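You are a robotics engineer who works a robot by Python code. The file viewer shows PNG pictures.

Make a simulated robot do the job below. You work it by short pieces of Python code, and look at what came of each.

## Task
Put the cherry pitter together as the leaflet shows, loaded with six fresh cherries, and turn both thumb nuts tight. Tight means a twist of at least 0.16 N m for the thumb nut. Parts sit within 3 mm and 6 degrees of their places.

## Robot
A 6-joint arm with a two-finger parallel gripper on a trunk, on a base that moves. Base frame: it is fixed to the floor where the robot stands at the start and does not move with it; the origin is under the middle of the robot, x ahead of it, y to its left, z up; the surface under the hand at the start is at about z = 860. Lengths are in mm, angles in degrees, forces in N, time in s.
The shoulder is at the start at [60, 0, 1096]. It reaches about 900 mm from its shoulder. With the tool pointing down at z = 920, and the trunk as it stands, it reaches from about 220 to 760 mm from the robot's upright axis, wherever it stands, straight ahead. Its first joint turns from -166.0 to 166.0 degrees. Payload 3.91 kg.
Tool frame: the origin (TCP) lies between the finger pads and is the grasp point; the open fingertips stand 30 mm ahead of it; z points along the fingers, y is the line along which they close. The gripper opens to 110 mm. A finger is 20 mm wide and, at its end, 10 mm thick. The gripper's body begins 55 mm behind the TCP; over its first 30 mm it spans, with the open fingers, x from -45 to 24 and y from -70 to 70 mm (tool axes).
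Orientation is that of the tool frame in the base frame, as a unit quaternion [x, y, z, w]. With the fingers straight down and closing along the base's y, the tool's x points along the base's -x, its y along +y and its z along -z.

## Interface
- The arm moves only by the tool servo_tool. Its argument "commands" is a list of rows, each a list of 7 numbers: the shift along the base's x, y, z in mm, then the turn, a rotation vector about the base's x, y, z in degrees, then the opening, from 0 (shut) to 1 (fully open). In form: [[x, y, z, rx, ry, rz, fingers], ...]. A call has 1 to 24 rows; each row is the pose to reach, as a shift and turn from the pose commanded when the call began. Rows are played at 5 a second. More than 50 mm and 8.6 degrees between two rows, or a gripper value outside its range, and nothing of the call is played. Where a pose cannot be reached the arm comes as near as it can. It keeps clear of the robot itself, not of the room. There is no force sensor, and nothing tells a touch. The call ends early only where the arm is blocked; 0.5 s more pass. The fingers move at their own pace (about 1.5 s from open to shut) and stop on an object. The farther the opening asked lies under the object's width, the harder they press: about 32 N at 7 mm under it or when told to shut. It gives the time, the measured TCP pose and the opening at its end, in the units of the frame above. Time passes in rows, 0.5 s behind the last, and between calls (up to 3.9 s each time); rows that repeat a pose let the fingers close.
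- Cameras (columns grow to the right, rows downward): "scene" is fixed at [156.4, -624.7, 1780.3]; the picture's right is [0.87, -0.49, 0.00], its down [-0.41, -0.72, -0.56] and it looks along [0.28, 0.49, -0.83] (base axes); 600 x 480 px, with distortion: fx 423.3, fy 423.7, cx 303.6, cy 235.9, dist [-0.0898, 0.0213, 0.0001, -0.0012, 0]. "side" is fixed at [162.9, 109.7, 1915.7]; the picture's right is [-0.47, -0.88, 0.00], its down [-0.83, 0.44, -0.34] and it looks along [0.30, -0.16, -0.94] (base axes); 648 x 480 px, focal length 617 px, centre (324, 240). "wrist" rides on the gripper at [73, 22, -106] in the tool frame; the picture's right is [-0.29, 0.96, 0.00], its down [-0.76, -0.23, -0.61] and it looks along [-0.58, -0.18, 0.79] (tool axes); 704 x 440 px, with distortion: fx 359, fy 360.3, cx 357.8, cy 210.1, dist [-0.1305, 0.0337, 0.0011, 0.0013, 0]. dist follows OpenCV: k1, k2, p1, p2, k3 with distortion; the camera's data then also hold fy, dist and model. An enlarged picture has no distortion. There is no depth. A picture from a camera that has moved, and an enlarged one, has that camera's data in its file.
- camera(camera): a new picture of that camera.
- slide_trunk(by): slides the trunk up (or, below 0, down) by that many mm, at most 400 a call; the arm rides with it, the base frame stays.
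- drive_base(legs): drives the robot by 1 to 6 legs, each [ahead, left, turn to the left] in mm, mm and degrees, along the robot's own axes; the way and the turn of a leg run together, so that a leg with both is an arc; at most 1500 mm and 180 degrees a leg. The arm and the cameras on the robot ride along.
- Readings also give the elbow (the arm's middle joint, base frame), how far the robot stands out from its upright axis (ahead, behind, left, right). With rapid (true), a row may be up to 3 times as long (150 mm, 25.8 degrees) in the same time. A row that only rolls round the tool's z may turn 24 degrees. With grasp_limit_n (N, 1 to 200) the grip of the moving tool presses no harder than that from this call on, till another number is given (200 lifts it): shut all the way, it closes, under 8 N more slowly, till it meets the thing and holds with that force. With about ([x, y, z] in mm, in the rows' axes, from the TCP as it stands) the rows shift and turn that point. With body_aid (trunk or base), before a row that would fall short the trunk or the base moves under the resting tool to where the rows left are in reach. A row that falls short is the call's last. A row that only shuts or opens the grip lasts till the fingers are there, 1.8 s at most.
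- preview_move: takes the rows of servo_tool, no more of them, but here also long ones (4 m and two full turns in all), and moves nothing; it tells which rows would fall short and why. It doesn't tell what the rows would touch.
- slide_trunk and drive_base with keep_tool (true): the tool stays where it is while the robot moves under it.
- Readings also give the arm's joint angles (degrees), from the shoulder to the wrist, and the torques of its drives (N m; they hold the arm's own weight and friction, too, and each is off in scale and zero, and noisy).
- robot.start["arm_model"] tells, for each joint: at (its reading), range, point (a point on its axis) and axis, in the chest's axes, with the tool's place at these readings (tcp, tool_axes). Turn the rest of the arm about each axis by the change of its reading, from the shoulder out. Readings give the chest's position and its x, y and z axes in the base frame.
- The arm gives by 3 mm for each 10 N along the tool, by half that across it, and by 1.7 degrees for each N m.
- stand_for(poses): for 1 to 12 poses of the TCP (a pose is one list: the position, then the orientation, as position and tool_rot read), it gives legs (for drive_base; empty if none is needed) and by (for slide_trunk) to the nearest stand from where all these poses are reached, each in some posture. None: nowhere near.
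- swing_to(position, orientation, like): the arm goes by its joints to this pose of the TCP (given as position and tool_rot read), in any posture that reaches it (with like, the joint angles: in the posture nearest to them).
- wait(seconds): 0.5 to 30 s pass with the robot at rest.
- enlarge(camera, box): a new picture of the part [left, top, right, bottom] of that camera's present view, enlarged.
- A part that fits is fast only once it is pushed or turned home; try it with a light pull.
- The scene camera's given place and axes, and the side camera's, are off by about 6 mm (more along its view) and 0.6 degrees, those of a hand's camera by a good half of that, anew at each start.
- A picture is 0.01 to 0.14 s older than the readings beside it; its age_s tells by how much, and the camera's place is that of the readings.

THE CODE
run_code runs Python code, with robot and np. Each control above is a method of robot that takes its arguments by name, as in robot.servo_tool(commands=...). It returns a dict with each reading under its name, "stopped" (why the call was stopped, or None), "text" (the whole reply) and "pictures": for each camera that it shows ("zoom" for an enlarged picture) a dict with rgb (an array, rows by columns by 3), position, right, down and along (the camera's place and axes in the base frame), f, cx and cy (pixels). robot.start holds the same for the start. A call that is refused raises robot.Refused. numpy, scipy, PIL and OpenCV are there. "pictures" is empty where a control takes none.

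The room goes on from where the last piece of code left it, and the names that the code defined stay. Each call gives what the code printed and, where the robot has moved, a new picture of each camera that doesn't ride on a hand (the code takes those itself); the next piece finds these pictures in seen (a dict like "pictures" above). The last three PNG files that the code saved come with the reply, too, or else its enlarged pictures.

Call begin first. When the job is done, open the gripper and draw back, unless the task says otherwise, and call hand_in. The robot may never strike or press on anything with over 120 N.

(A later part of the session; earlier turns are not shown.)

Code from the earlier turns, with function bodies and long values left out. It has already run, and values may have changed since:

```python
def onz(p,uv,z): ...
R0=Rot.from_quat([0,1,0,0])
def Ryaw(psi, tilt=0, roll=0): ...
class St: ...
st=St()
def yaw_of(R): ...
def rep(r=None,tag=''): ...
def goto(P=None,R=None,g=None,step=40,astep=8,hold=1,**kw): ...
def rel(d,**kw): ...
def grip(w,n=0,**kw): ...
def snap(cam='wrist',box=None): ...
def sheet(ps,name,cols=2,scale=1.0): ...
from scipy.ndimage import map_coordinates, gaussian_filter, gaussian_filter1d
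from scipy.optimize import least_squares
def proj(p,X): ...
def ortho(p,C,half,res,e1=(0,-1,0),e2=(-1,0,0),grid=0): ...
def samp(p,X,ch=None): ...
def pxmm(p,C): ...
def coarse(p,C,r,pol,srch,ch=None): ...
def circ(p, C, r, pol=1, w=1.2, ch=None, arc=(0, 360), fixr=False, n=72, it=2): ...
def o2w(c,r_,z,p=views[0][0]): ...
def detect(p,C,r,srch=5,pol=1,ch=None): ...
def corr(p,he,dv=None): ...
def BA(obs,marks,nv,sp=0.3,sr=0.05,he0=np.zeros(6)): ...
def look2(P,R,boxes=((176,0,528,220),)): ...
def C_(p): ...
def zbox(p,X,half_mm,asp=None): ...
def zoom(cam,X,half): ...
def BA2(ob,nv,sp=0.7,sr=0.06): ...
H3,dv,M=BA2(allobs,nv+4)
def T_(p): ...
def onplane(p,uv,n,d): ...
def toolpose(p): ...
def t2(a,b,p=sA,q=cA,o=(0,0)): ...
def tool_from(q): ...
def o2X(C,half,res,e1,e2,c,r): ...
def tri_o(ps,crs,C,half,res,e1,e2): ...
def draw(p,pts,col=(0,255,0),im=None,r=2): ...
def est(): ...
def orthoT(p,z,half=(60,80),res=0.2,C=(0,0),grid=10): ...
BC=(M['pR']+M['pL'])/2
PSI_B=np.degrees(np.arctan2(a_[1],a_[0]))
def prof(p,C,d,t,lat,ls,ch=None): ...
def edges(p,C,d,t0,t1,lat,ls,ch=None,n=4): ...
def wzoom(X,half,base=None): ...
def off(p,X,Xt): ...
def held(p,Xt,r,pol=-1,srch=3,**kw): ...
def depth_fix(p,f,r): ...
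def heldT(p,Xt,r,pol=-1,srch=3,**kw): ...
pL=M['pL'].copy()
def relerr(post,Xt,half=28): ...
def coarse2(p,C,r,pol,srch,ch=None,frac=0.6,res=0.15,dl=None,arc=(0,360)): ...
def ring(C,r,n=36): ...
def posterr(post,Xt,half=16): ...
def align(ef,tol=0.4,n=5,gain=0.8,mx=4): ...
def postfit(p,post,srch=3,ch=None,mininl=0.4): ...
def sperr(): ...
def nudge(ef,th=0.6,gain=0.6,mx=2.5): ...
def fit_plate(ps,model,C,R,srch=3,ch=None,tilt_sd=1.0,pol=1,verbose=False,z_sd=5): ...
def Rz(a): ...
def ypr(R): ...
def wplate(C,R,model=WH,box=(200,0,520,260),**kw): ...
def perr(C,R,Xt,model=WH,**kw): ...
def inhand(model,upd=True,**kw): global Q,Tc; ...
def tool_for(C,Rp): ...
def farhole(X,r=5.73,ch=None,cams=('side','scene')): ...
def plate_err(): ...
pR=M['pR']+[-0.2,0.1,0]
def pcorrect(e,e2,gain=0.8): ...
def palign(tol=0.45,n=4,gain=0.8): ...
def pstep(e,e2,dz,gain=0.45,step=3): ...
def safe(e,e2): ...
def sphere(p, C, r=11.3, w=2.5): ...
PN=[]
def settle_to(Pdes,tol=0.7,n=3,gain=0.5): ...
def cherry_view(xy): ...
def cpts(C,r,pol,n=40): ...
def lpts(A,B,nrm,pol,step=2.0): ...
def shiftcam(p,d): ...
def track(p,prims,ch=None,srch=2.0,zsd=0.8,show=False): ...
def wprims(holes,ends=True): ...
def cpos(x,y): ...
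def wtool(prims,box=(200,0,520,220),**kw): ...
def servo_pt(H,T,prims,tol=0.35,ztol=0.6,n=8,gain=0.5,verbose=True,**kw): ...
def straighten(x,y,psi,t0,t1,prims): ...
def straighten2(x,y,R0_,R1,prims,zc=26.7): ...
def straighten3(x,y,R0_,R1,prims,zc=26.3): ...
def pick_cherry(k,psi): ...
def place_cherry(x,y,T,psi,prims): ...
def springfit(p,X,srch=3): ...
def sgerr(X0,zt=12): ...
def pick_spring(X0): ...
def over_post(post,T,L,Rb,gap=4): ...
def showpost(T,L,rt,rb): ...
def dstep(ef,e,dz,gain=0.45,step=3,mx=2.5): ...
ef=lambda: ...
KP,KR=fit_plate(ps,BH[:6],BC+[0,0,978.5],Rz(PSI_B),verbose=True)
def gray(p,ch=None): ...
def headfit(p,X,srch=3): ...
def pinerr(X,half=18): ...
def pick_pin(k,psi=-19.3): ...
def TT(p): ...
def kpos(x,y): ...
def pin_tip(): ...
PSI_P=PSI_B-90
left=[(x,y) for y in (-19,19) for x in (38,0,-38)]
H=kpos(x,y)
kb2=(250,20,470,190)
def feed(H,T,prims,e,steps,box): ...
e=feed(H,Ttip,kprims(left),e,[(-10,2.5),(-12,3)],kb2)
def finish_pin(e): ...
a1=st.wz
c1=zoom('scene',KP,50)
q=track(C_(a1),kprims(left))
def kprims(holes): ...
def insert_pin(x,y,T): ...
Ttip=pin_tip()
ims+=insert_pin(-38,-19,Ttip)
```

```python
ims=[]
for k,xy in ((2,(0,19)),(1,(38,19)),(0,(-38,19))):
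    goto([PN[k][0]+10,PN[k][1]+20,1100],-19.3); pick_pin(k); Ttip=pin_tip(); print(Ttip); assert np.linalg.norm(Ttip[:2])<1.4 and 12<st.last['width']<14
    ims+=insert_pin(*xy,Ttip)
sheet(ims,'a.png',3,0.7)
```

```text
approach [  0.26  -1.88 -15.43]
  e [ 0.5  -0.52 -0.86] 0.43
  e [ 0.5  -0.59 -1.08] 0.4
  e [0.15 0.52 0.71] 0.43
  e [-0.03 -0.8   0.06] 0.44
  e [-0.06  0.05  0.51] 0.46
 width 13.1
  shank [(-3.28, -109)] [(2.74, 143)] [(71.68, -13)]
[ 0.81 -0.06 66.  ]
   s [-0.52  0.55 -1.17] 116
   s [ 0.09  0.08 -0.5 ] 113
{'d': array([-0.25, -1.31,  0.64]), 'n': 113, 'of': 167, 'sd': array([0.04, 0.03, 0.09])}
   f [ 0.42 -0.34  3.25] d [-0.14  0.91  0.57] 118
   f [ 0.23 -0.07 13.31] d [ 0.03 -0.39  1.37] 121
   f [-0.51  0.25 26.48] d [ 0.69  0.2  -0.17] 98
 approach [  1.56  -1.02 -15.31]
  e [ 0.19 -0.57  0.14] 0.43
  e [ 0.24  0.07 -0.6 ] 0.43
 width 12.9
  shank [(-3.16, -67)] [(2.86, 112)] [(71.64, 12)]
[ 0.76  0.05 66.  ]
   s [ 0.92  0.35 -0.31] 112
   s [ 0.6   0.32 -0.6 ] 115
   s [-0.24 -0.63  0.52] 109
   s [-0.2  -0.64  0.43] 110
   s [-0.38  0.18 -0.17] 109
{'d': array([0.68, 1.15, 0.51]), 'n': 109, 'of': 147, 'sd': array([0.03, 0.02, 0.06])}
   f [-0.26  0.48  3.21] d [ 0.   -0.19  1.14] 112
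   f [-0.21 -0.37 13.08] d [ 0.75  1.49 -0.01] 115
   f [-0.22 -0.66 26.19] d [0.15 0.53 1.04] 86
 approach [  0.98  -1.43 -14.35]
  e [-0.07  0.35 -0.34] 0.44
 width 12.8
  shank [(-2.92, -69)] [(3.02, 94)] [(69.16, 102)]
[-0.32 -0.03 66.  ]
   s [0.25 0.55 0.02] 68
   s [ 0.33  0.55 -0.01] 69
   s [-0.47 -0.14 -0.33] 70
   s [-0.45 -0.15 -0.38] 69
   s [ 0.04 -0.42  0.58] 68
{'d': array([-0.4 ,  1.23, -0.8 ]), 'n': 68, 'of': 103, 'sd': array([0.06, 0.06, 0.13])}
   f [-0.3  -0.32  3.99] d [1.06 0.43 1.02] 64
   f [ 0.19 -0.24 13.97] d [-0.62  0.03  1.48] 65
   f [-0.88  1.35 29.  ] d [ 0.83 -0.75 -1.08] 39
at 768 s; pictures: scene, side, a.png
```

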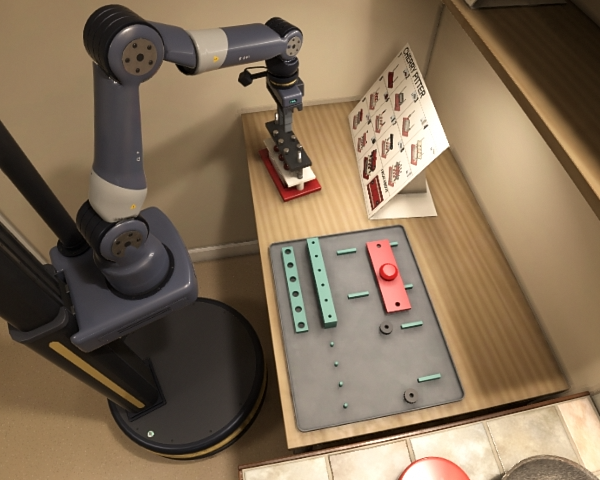

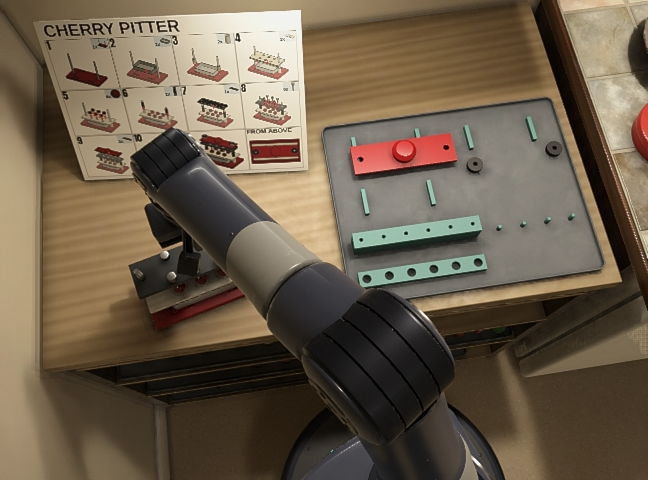

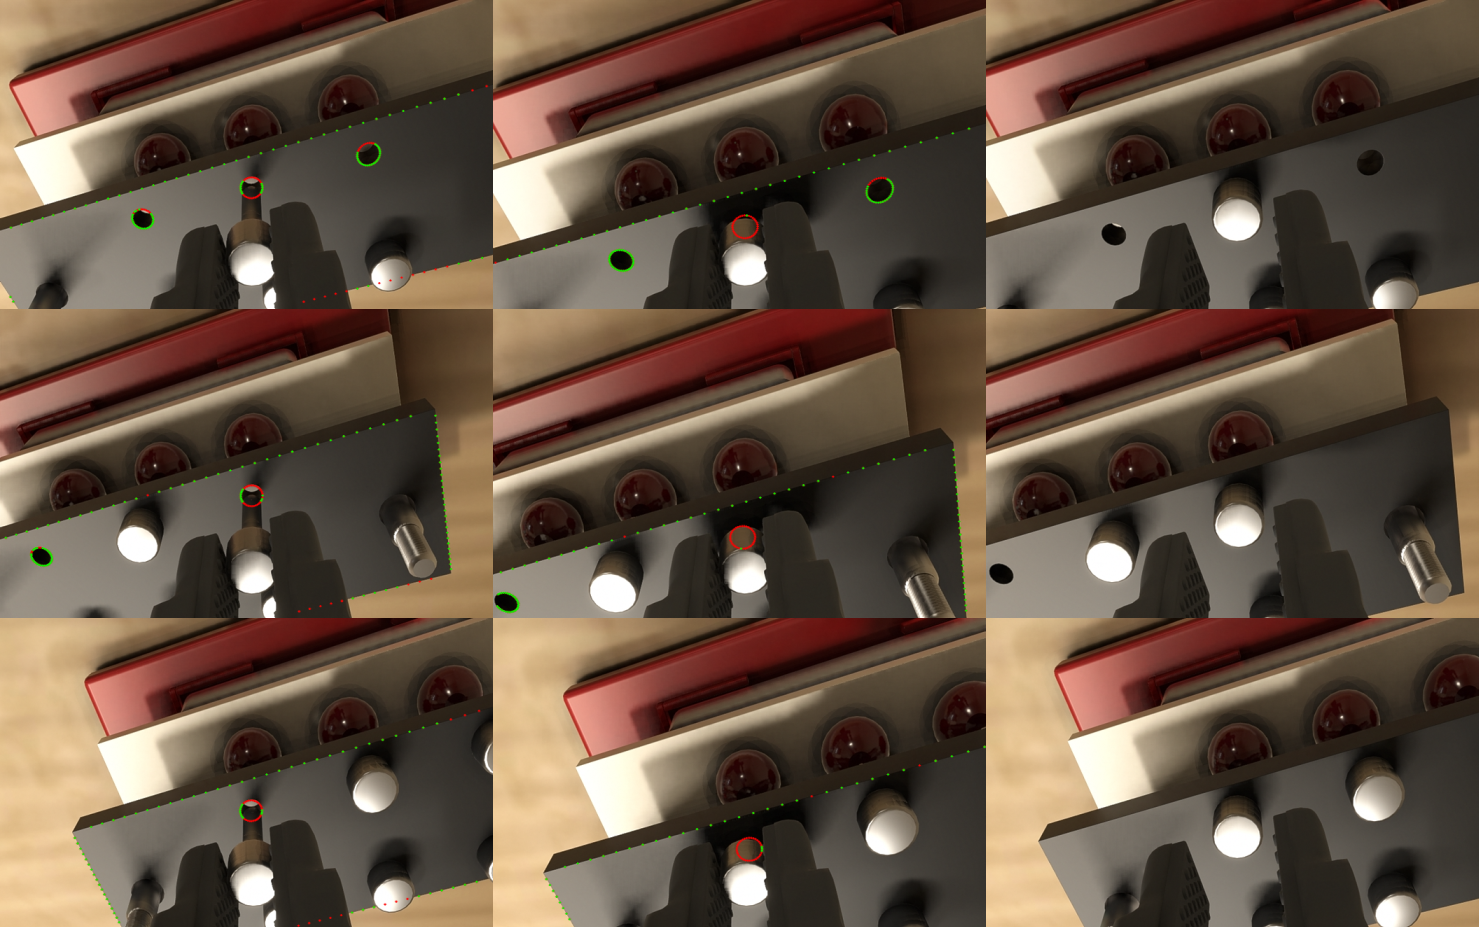

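```python
goto([430,-200,1100],Ryaw(-20,0),g=72/110); goto([330,-330,1100],Ryaw(-20,0))
ps=[zoom('side',BC+[0,0,985],80),zoom('scene',BC+[0,0,975],75)]
for x in (-38,0,38):
    for y in (-19,19):
        X=kpos(x,y)+[0,0,12]; f=circ(ps[0],coarse2(ps[0],X,6.3,-1,2)[0],6.3,-1,w=0.6); print((x,y),None if f is None else (f['C']-X,round(f['r'],2),round(f['inl'],2)))
sheet([draw(p,np.concatenate([ring(kpos(x,y)+[0,0,12],6.3,16) for x in (-38,0,38) for y in (-19,19)]),r=1) for p in ps],'a.png')
RC=(M['r0']+M['r1'])/2; vr=M['r1']-M['r0']; vr[2]=0; vr/=np.linalg.norm(vr); ur=np.array([vr[1],-vr[0],0]); PSI_R=np.degrees(np.arctan2(vr[1],vr[0]))-180; print(RC,PSI_R)
goto(RC+28*vr+[0,0,150],Ryaw(-65)); goto(RC+28*vr+[0,0,100],PSI_R,hold=2)
RH=[((-82,0),5.85),((82,0),5.85)]
wz=C_(snap(box=(170,0,550,240))); C1,R1=fit_plate(wz,RH,RC,Rz(PSI_R),ch=0,tilt_sd=0.1,verbose=True); print(C1,ypr(R1))
for s in (-1,1): print(s,'wid',edges(wz,C1,s*ur,24,36,vr,range(30,60,2),ch=0))
print('len',edges(wz,C1,-vr,90,102,ur,range(-20,20,2),ch=0))
sheet([wz,ortho(wz,C1+10*vr,(110,70),0.35,-vr,-ur,grid=10)],'b.png')
```

```text
(-38, -19) (array([-0.8 ,  0.47,  0.  ]), np.float64(6.29), 0.93)
(-38, 19) (array([-0.1, -0.6,  0. ]), np.float64(6.31), 0.93)
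(0, -19) (array([-0.84,  0.08,  0.  ]), np.float64(6.3), 0.93)
(0, 19) (array([ 0.04, -0.24,  0.  ]), np.float64(6.33), 0.93)
(38, -19) (array([-0.64, -0.57,  0.  ]), np.float64(6.48), 0.71)
(38, 19) (array([-0.41,  0.05,  0.  ]), np.float64(6.68), 0.71)
[ 579.84 -281.42  883.08] -109.24218443048645
   holes [(-82, 0), (82, 0)] rms 3.060687943164471e-05 dr [ 0.1  -0.03]
[ 579.76 -280.13  883.16] [-109.31   -0.     -0.  ]
-1 wid [(28.64, -91), (30.2, 23)]
1 wid [(27.92, 29), (28.6, -172), (29.4, -61), (32.32, 6)]
len [(92.8, -136), (98.12, -176)]
at 777 s; pictures: scene, side, a.png, b.png
```

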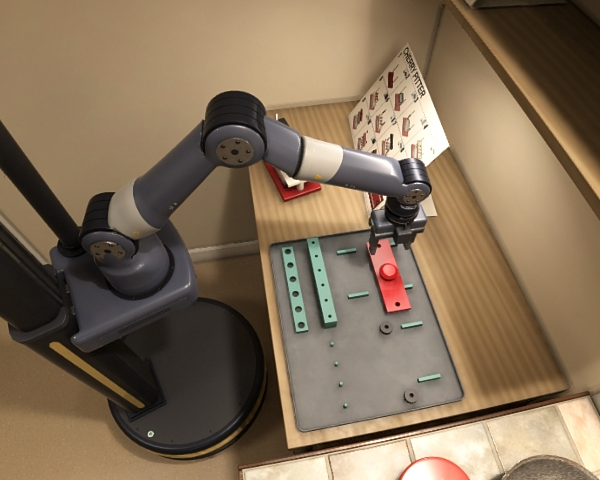

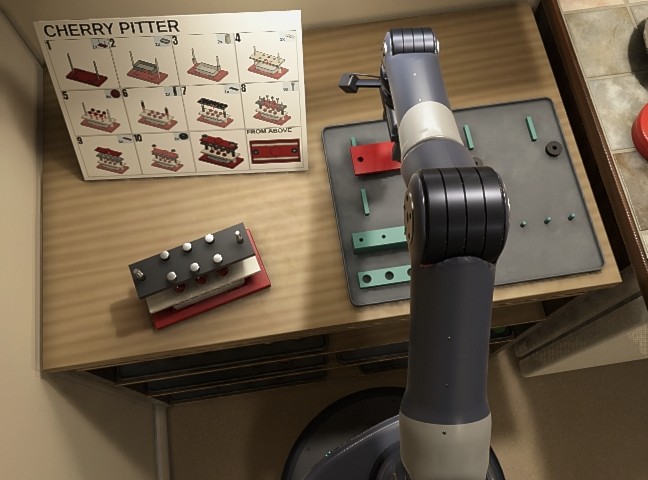

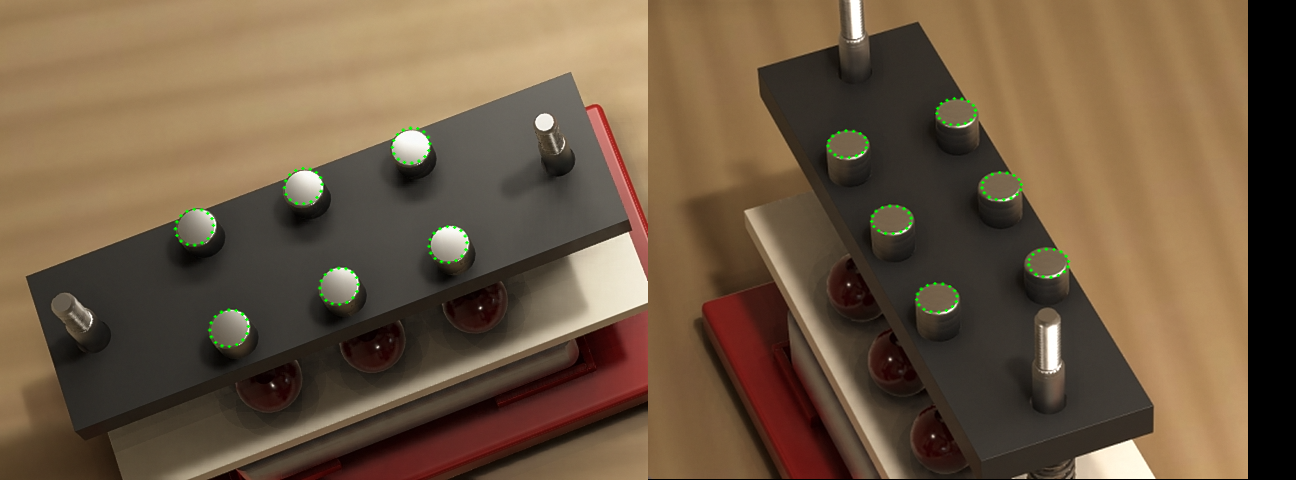

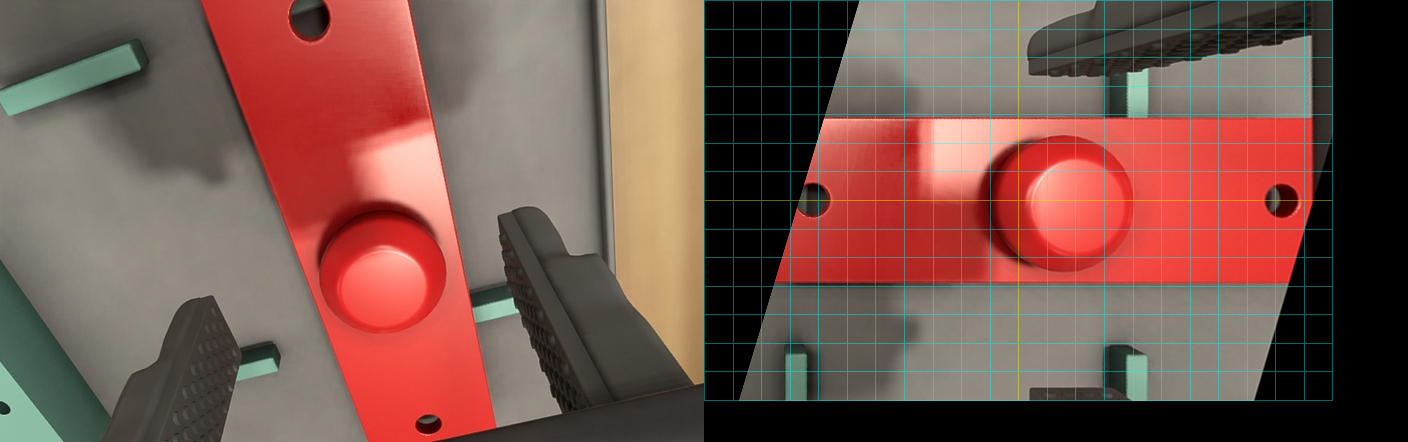

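```python
def rprims(C,Rp):
    f=lambda x,y: C+Rp.apply([x,y,0]); ex=Rp.apply([1,0,0]); ey=Rp.apply([0,1,0])
    return [cpts(f(x,0),5.85,1) for x in (-82,82)]+[lpts(f(-95,s*28.7),f(95,s*28.7),s*ey,-1,2) for s in (-1,1)]+[lpts(f(-96.8,-27),f(-96.8,27),-ex,-1,2)]
pr=rprims(RC,Rz(PSI_R)); T=np.array([-28,0,22.5]); rb=(200,0,520,220)
goto(RC+[0,0,25]-st.R.apply(T),g=68/110,step=15,hold=2)
servo_pt(RC+[0,0,25],T,pr,0.7,1.5,3,box=rb,ch=0); print(st.tr)
rel([0,0,-24],step=6,hold=2); servo_pt(RC,T,pr,0.6,0.7,5,box=rb,ch=0); print(st.tr); a1=st.im
grip(0,grasp_limit_n=32); st.last=robot.wait(seconds=0.5); rep()
P,Rt=wtool(pr,box=rb,ch=0); Tc=Rt.inv().apply(RC-P); Q=Rt.inv()*Rz(PSI_R); print(Tc,ypr(R0*Q))
rel([0,0,5],step=2.5); rel([0,0,45],step=12,hold=2)
def red_inhand():
    wz=C_(snap(box=rb)); P,Rt=tool_from(wz); C=P+Rt.apply(Tc); Rp=Rt*Q
    q=track(wz,rprims(C,Rp),ch=0,show=True,zsd=2); print('  red in hand shift',Rt.inv().apply(-st.tr['d']),st.tr['n'])
    return Rt.inv().apply(-st.tr['d'])
red_inhand(); sheet([a1,st.im],'a.png')
```

```text
s [-0.58 -1.23  2.66] 123
   s [0.17 0.2  0.19] 127
{'d': array([ 0.28, -0.77,  1.29]), 'n': 127, 'of': 156, 'sd': array([0.02, 0.04, 0.08])}
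   s [ 0.53 -0.24 -2.17] 99
   s [-0.08 -0.33  0.71] 86
   s [-0.56  0.67 -0.63] 100
   s [ 0.28 -0.1   0.49] 78
{'d': array([ 0.62, -0.86,  0.1 ]), 'n': 78, 'of': 141, 'sd': array([0.03, 0.05, 0.09])}
 t 783.2 P [ 588.1 -254.7  905.8] err [-0.63  0.85 -1.26] yaw -109.12 roterr [-0.16  0.03  0.12] w 57.0 stopped None
[-27.47  -0.28  22.34] [-0.05  0.1  -0.04]
  red in hand shift [-0.35  0.05  0.2 ] 92
at 785 s; pictures: scene, side, a.png
```

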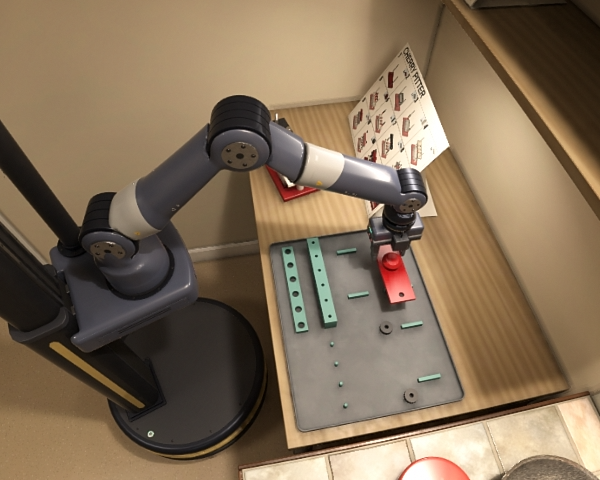

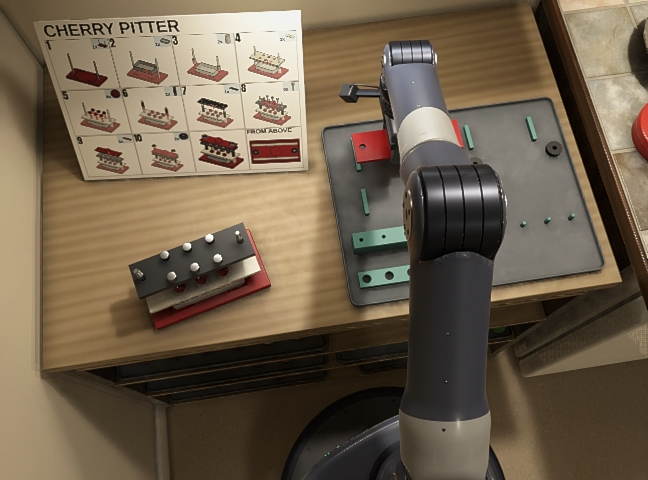

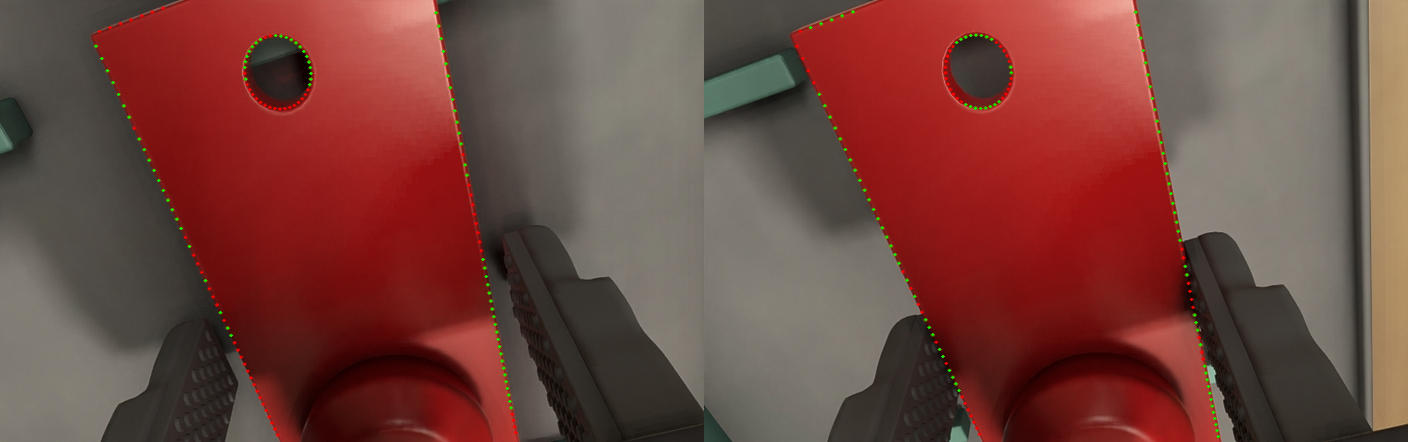

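```python
Tc=np.array([-27.9,-0.1,22.5]); Q=R0.inv()*Rz(-0.1)
goto([545,-240,1000],step=25); goto([530,-200,1100],step=25)
Pt,Rt=tool_for(BC+[0,0,1028],Rz(PSI_B-180))
goto(Pt+[0,0,45],Rt,step=25); goto(Pt,step=10,hold=2); rep()
Th=Tc+Q.apply([-82,0,0])
ef=lambda: posterr(pL,Th)
def plate_err():
    e=ef(); P,Rt=tool_from(st.wz); Xf=P+Rt.apply(Tc+Q.apply([82,0,0])); Y=farhole(Xf,5.85,0)
    e2=pR-Y if Y is not None else None
    print('  near',e,'far',e2,'pred far',pR-Xf)
    return e,e2
e,e2=plate_err(); print(st.f)
sheet([showpost(Th,8,5.85,5.7),zoom('scene',pR+[0,0,10],40),zoom('side',pR+[0,0,10],40)],'a.png')
```

```text
t 793.7 P [ 540.   178.  1049.2] err [-0.84  0.57 -1.3 ] yaw -95.51 roterr [ 0.32 -0.02  0.1 ] w 57.0 stopped None
  near [  0.7   -1.32 -12.22] far [  0.02  -1.2  -11.6 ] pred far [  0.61  -0.87 -11.29]
{'C': array([ 546.16,  230.89, 1014.31]), 'r': 3.0, 'inl': 0.9166666666666666, 'med': 0.024949994763116656, 'score': 0.9166666666666666}
at 794 s; pictures: scene, side, a.png
```

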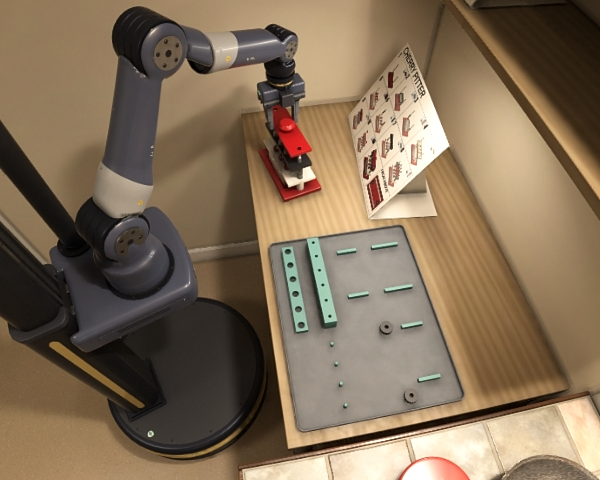

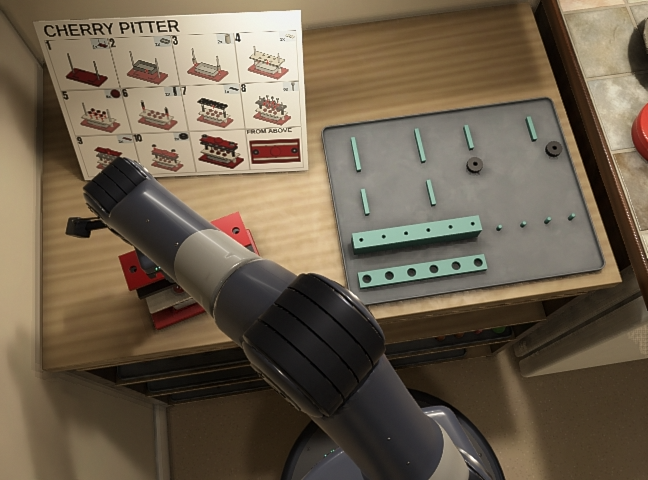

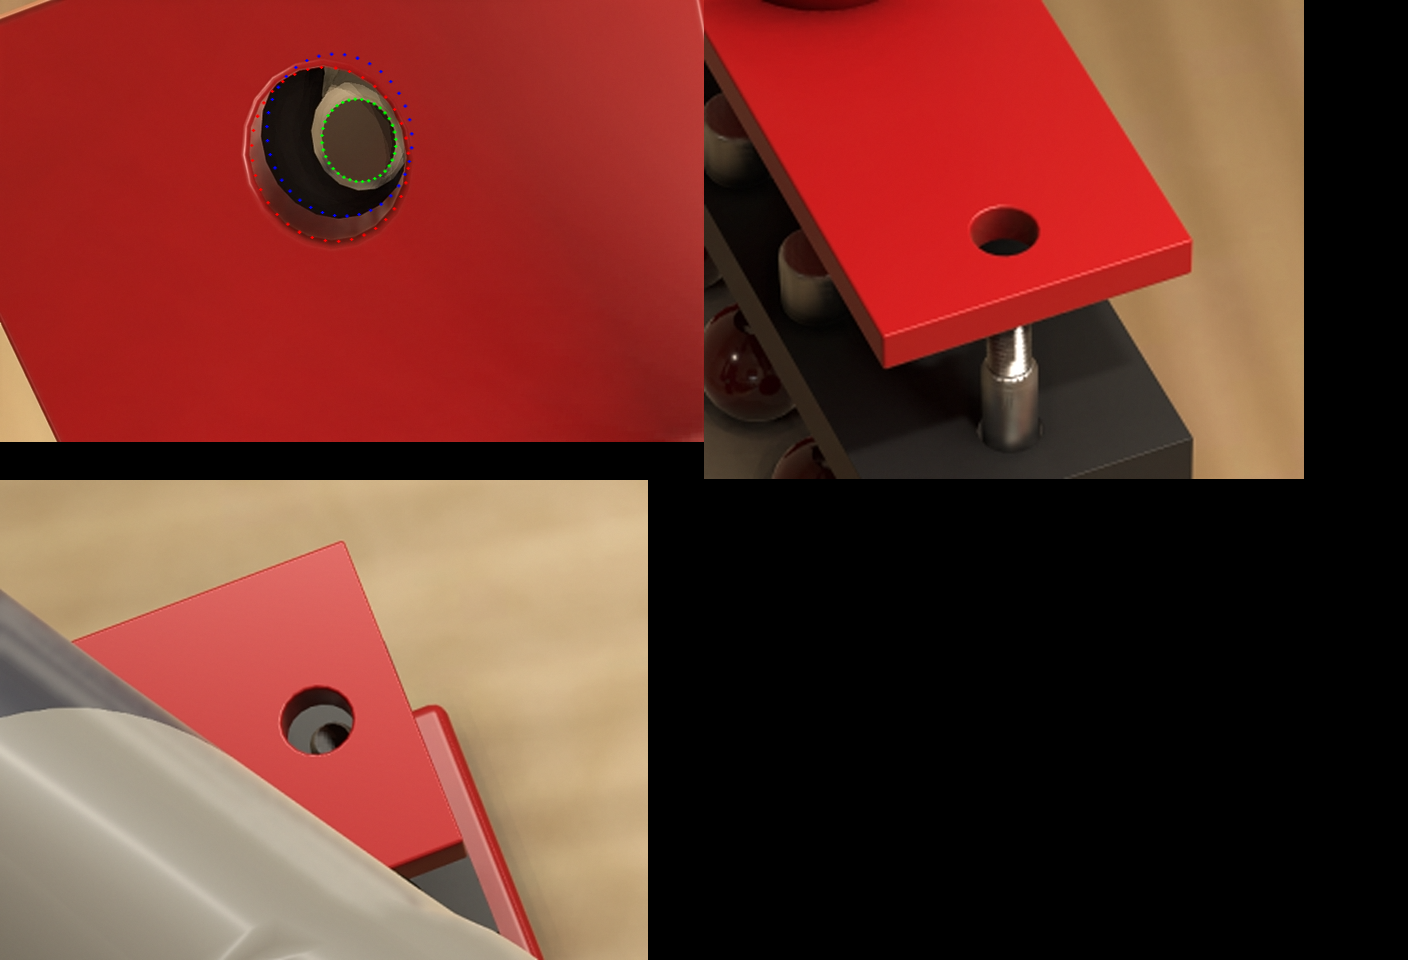

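```python
e,e2=pstep(e,e2,-1,gain=0.6)
for dz,stp in ((-8,3),(-8,3),(-3.5,2)):
    e,e2=pstep(*safe(e,e2),dz,gain=0.35,step=stp)
X=est()[0]+st.R.apply(Tc); print(X)
e,e2=pstep(*safe(e,e2),1000-X[2],gain=0.35,step=1.5); red_inhand(); print(est()[0]+st.R.apply(Tc))
sheet([st.im,zoom('scene',pR-[0,0,20],40)],'a.png')
```

```text
near [  0.64  -0.5  -11.84] far [ -0.05  -0.44 -11.2 ] pred far [  0.44  -0.33 -10.99]
  near [-0.48  0.34 -2.48] far [-1.15  0.37 -2.38] pred far [-0.04  1.17 -1.66]
  near [-0.46  0.41  4.94] far [-1.06  0.54  5.98] pred far [-0.48  0.17  5.98]
  near [-0.19 -0.34  8.25] far [ 0.33 -0.53  7.25] pred far [1.08 0.23 7.87]
[ 537.66  149.58 1006.75]
  near None far [-0.34 -0.45 15.57] pred far [ 2.1  -0.69 15.57]
  red in hand shift [-0.07 -0.13  0.06] 96
[538.19 150.98 998.82]
at 798 s; pictures: scene, side, a.png
```

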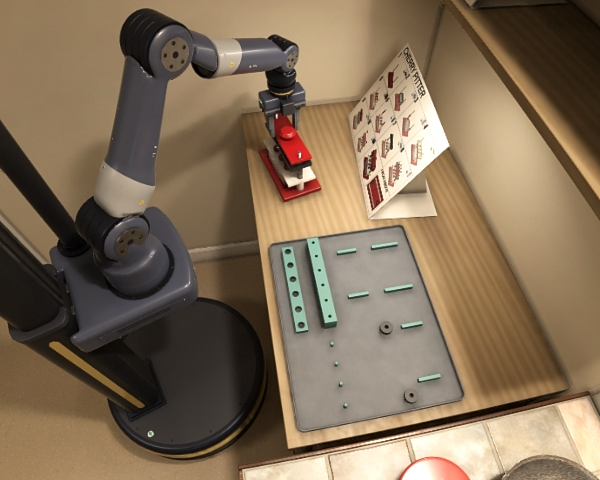

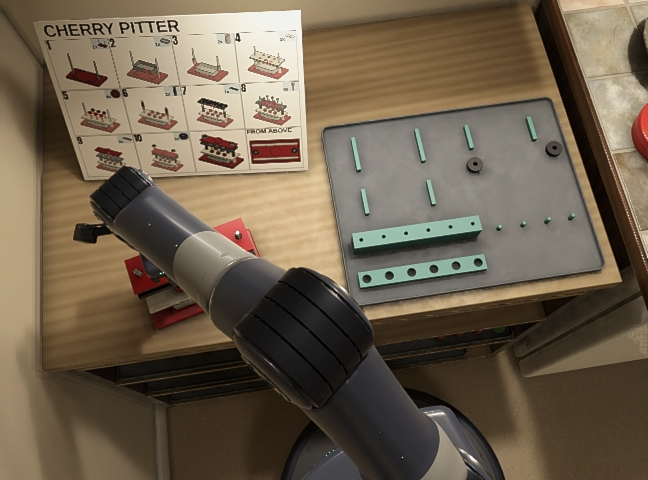

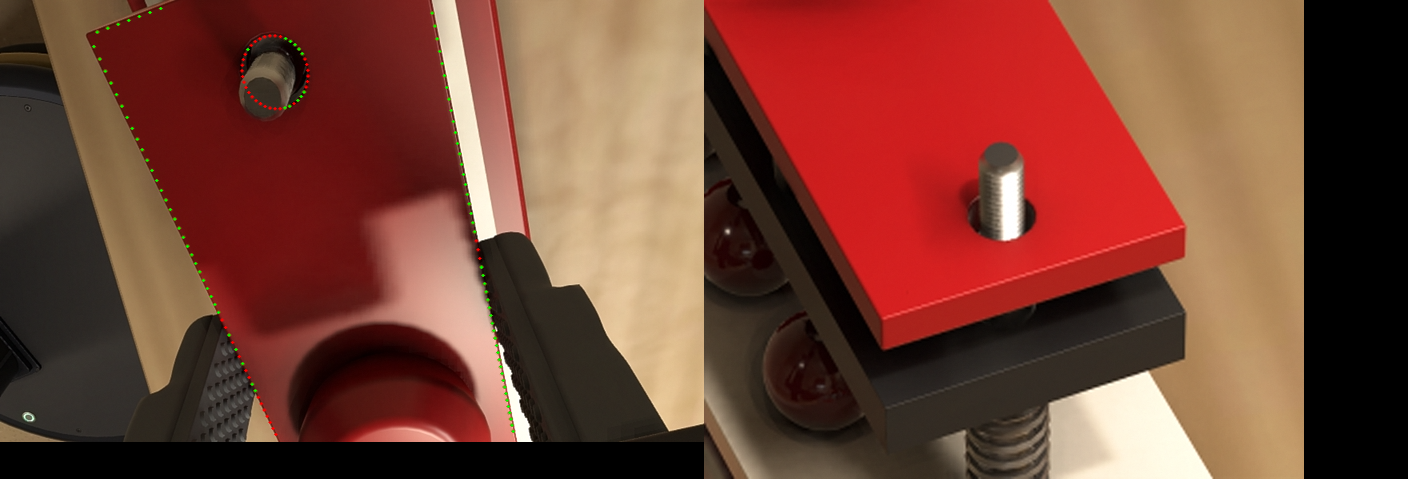

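```python
grip(72); rel([0,0,25],step=10); rel([0,0,60])
goto([430,-200,1100],Ryaw(-20,0),g=44/110); goto([330,-330,1100],Ryaw(-20,0))
ps=[zoom('side',BC+[0,0,995],80),zoom('scene',BC+[0,0,975],75)]
o=fit_plate(ps,RH,BC+[0,0,999],Rz(PSI_B),ch=0,tilt_sd=0.3,verbose=True); print(o and (o[0],ypr(o[1])))
sheet(ps,'a.png')
NU=[np.array([499.84,-390.67,878.0]),np.array([457.4,-541.86,878.0])]
goto(NU[0]+[0,0,120],0); goto(NU[0]+[0,0,55],0,hold=2)
wz=wzoom(NU[0],24); cz=zoom('scene',NU[1],25); sz=zoom('side',NU[1],25)
sheet([wz,ortho(wz,NU[0],20,0.08,grid=5),cz,sz],'b.png')
```

```text
holes [(-82, 0), (82, 0), (-82, 0), (82, 0)] rms 0.28555661824878337 dr [0.17 0.15 0.13 0.15]
(array([538.35, 150.33, 999.18]), array([83.95, -0.1 ,  0.  ]))
at 809 s; pictures: scene, side, a.png, b.png
```

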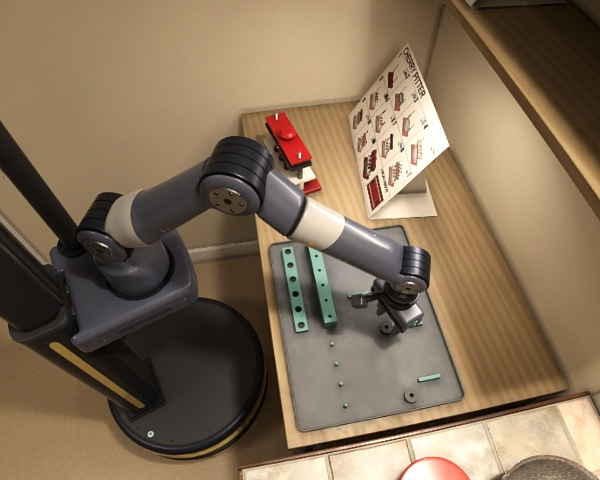

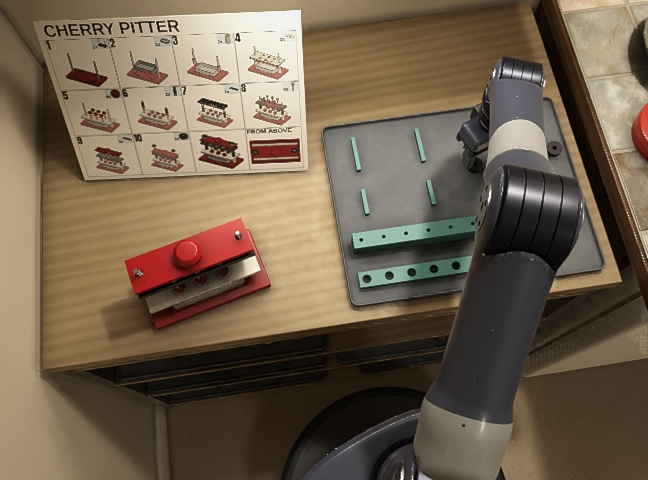

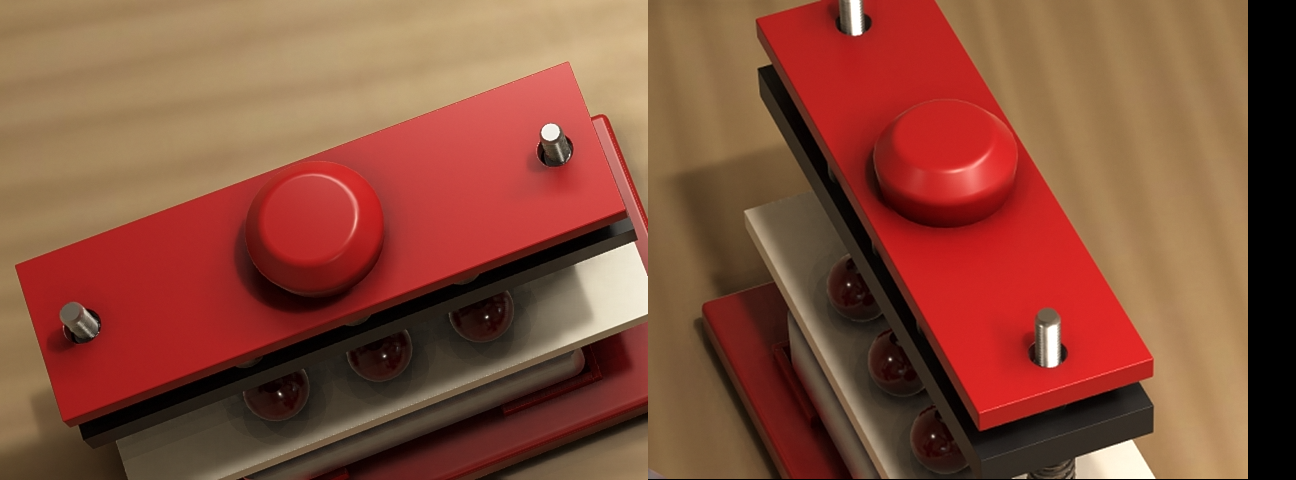

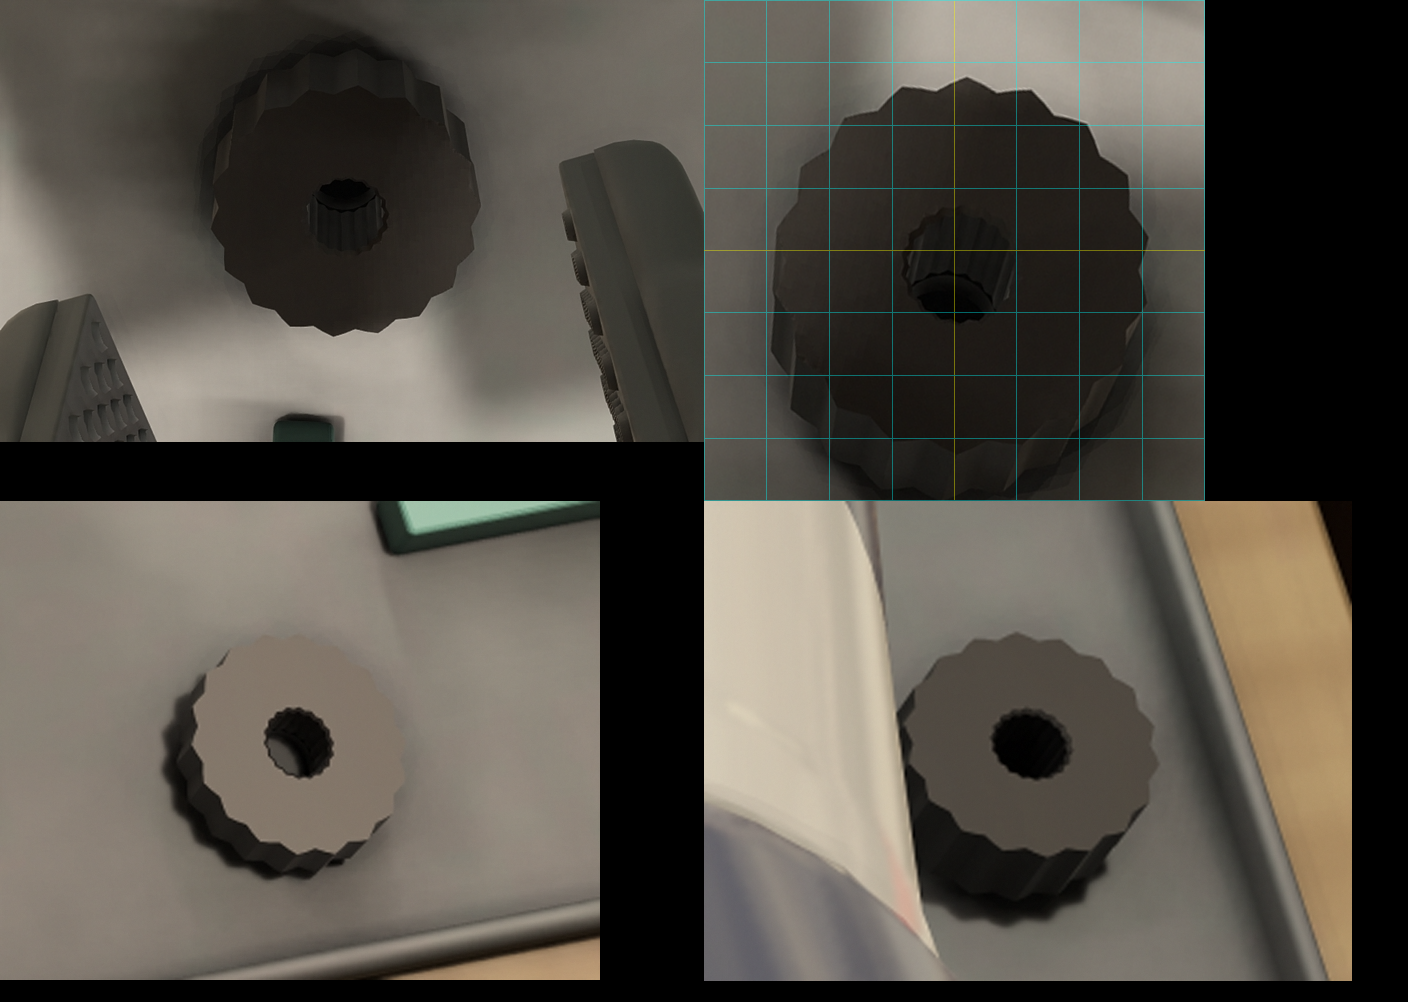

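```python
RP,RR=o
def star(C,ph,ro=15.0,ri=14.1,m=3):
    a=np.radians(ph+10*np.arange(37)); r=np.where(np.arange(37)%2==0,ro,ri); V=np.stack([r*np.cos(a),r*np.sin(a),0*a],1)
    t=(np.arange(m)+0.5)/m; X=(V[:-1,None]+(V[1:]-V[:-1])[:,None]*t[None,:,None]).reshape(-1,3)
    d=V[1:]-V[:-1]; n=np.stack([d[:,1],-d[:,0],0*d[:,0]],1); n/=np.linalg.norm(n,axis=1)[:,None]
    return np.array(C)+X,np.repeat(n,m,0)
def nutfit(p,X,srch=2.0,ph0=None,zsd=0.7):
    X=np.array(X,float); best=(-1,)
    g=np.arange(-srch,srch+1e-6,0.2); D=np.stack(np.meshgrid(g,g,[0],indexing='ij'),-1).reshape(-1,1,3)
    for ph in (np.arange(0,20,2.) if ph0 is None else ph0+np.arange(-4,4.1,2)):
        S,N=star(X,ph,m=2); o=samp(p,S+D+0.2*N); i=samp(p,S+D-0.2*N); c=np.clip(np.abs(np.nan_to_num((o-i)/(o+i+10))),0,0.12).sum(1)
        if c.max()>best[0]: best=(c.max(),X+D[c.argmax(),0],ph)
    _,C,ph=best; x=np.r_[C,ph]
    for w in (0.5,0.3,0.25):
        S,N=star(x[:3],x[3]); t=np.arange(-w-0.4,w+0.4,0.02)
        G=np.abs(np.nan_to_num(gaussian_filter1d(samp(p,S[:,None]+N[:,None]*t[None,:,None]),4,axis=1,order=1)))/0.02; G[:,np.abs(t)>w]=0
        k=G.argmax(1); ok=(G.max(1)>14)&(np.abs(t[k])<w-0.03); Y=S+N*t[k][:,None]; v=Y-p['position']
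        def res(y):
            S2,N2=star(y[:3],y[3]); Y2=p['position']+v*((y[2]-p['position'][2])/v[:,2])[:,None]
            return np.r_[((Y2-S2)*N2).sum(1)[ok]/0.05,(y[2]-X[2])/zsd]
        o=least_squares(res,x,loss='cauchy'); x=o.x
    S,N=star(x[:3],x[3]); inl=np.abs(o.fun[:-1])<2
    im=draw(p,S,(255,0,0),r=1); st.im=draw(p,S[ok][inl],(0,255,0),im,1)
    return dict(C=x[:3],ph=x[3]%20,n=int(inl.sum()))
f=nutfit(wz,NU[0]); print(f); a1=st.im
for p in (cz,sz): print(nutfit(p,NU[1],zsd=0.1))
def gam(im,g=0.6): return (255*((im['rgb'] if isinstance(im,dict) else im)/255.)**g).astype(np.uint8)
sheet([gam(a1),gam(st.im)],'a.png')
```

```text
{'C': array([ 498.11, -391.13,  879.14]), 'ph': np.float64(18.53291695803346), 'n': 95}
{'C': array([ 457.26, -542.19,  878.01]), 'ph': np.float64(11.440200842701849), 'n': 75}
{'C': array([ 456.98, -542.18,  878.04]), 'ph': np.float64(11.449481997101447), 'n': 101}
at 809 s; pictures: a.png
```

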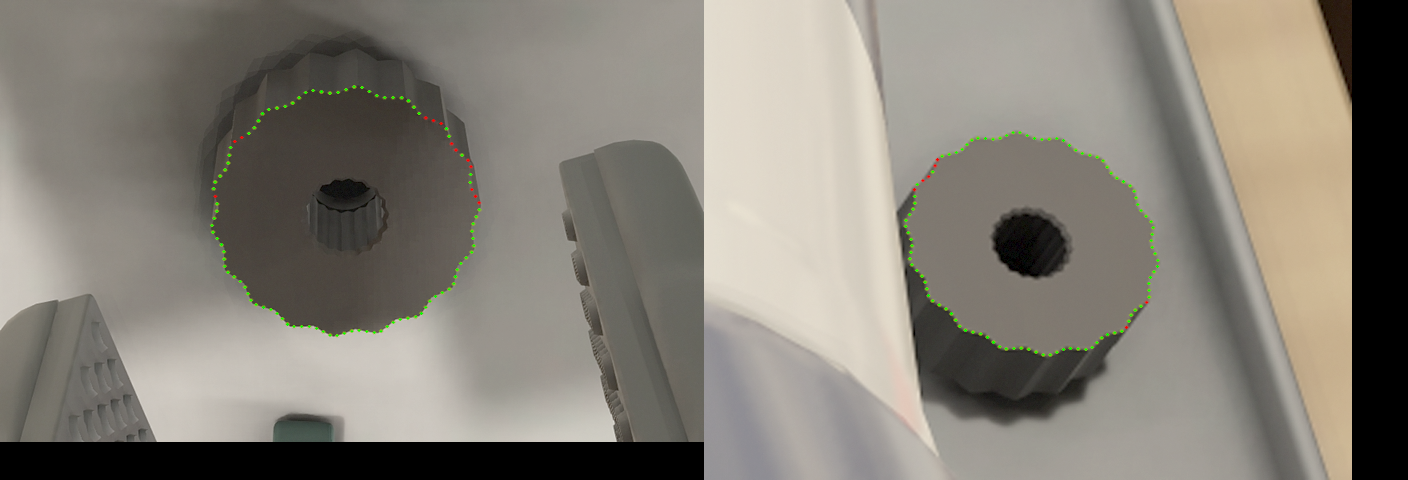

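```python
f=nutfit(sz,NU[1],zsd=0.05); S,N=star(f['C'],f['ph'],m=4); t=np.arange(-0.8,0.8,0.02)
G=np.abs(gaussian_filter1d(samp(sz,S[:,None]+N[:,None]*t[None,:,None]),6,axis=1,order=1)); tt=t[G.argmax(1)].reshape(18,8); print(np.median(tt,0),np.median(tt))
ZN=20.5
def nuterr(X,half=24,ph0=None):
    wz=wzoom(X,half); f=nutfit(wz,X,2.4,ph0); st.wz=wz; st.f=f; return off(wz,f['C'],[0,0,ZN])
def pick_nut(X,psi):
    goto(X+[0,0,ZN+20],psi,g=40/110,step=15,hold=2)
    e=nuterr(X); print(' approach',e,st.f); assert np.linalg.norm(e[:2])<3.5
    rel([0.7*e[0],0.7*e[1],e[2]+0.5],step=5,hold=2)
    for i in range(10):
        e=nuterr(X); print('  e',e,st.f['n'])
        if np.linalg.norm(e[:2])<0.35 and abs(e[2])<1.0: break
        rel(0.45*e)
    grip(0,grasp_limit_n=12); st.last=robot.wait(seconds=0.6); print(' width',st.last['width'])
    rel([0,0,8],step=4); rel([0,0,50],step=20,hold=2)
def nut_inhand(T=None):
    T=np.array([0,0,ZN]) if T is None else T
    P,R=tool_from(C_(snap())); wz=wzoom(P+R.apply(T),22); P,R=tool_from(wz); f=nutfit(wz,P+R.apply(T),1.4); st.wz=wz
    T=R.inv().apply(f['C']-P); print('  nut in hand',T,'phase rel',round((f['ph']-yaw_of(R)+10)%20-10,2),f['n']); return T
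pick_nut(NU[0],-1.5); Tn=nut_inhand(); a1=st.im
goto([450,-250,1080],40); goto(pR+[0,0,85],PSI_B,hold=2); Tn2=nut_inhand()
cz=zoom('scene',pR+[0,0,35],45)
sheet([gam(a1),gam(st.im),gam(cz),snap()],'a.png')
```

```text
[ 0.02  0.06  0.03 -0.03 -0.02  0.01  0.04  0.04] 0.020000000000000684
 approach [  0.89  -0.39 -19.16] {'C': array([ 499.01, -390.73,  877.5 ]), 'ph': np.float64(18.632351564406633), 'n': 98}
  e [-0.04 -0.14 -0.27] 99
 width 28.8
  nut in hand [-0.26 -0.06 21.76] phase rel -0.85 86
  nut in hand [-0.05 -0.03 21.44] phase rel -0.95 85
at 822 s; pictures: scene, side, a.png
```

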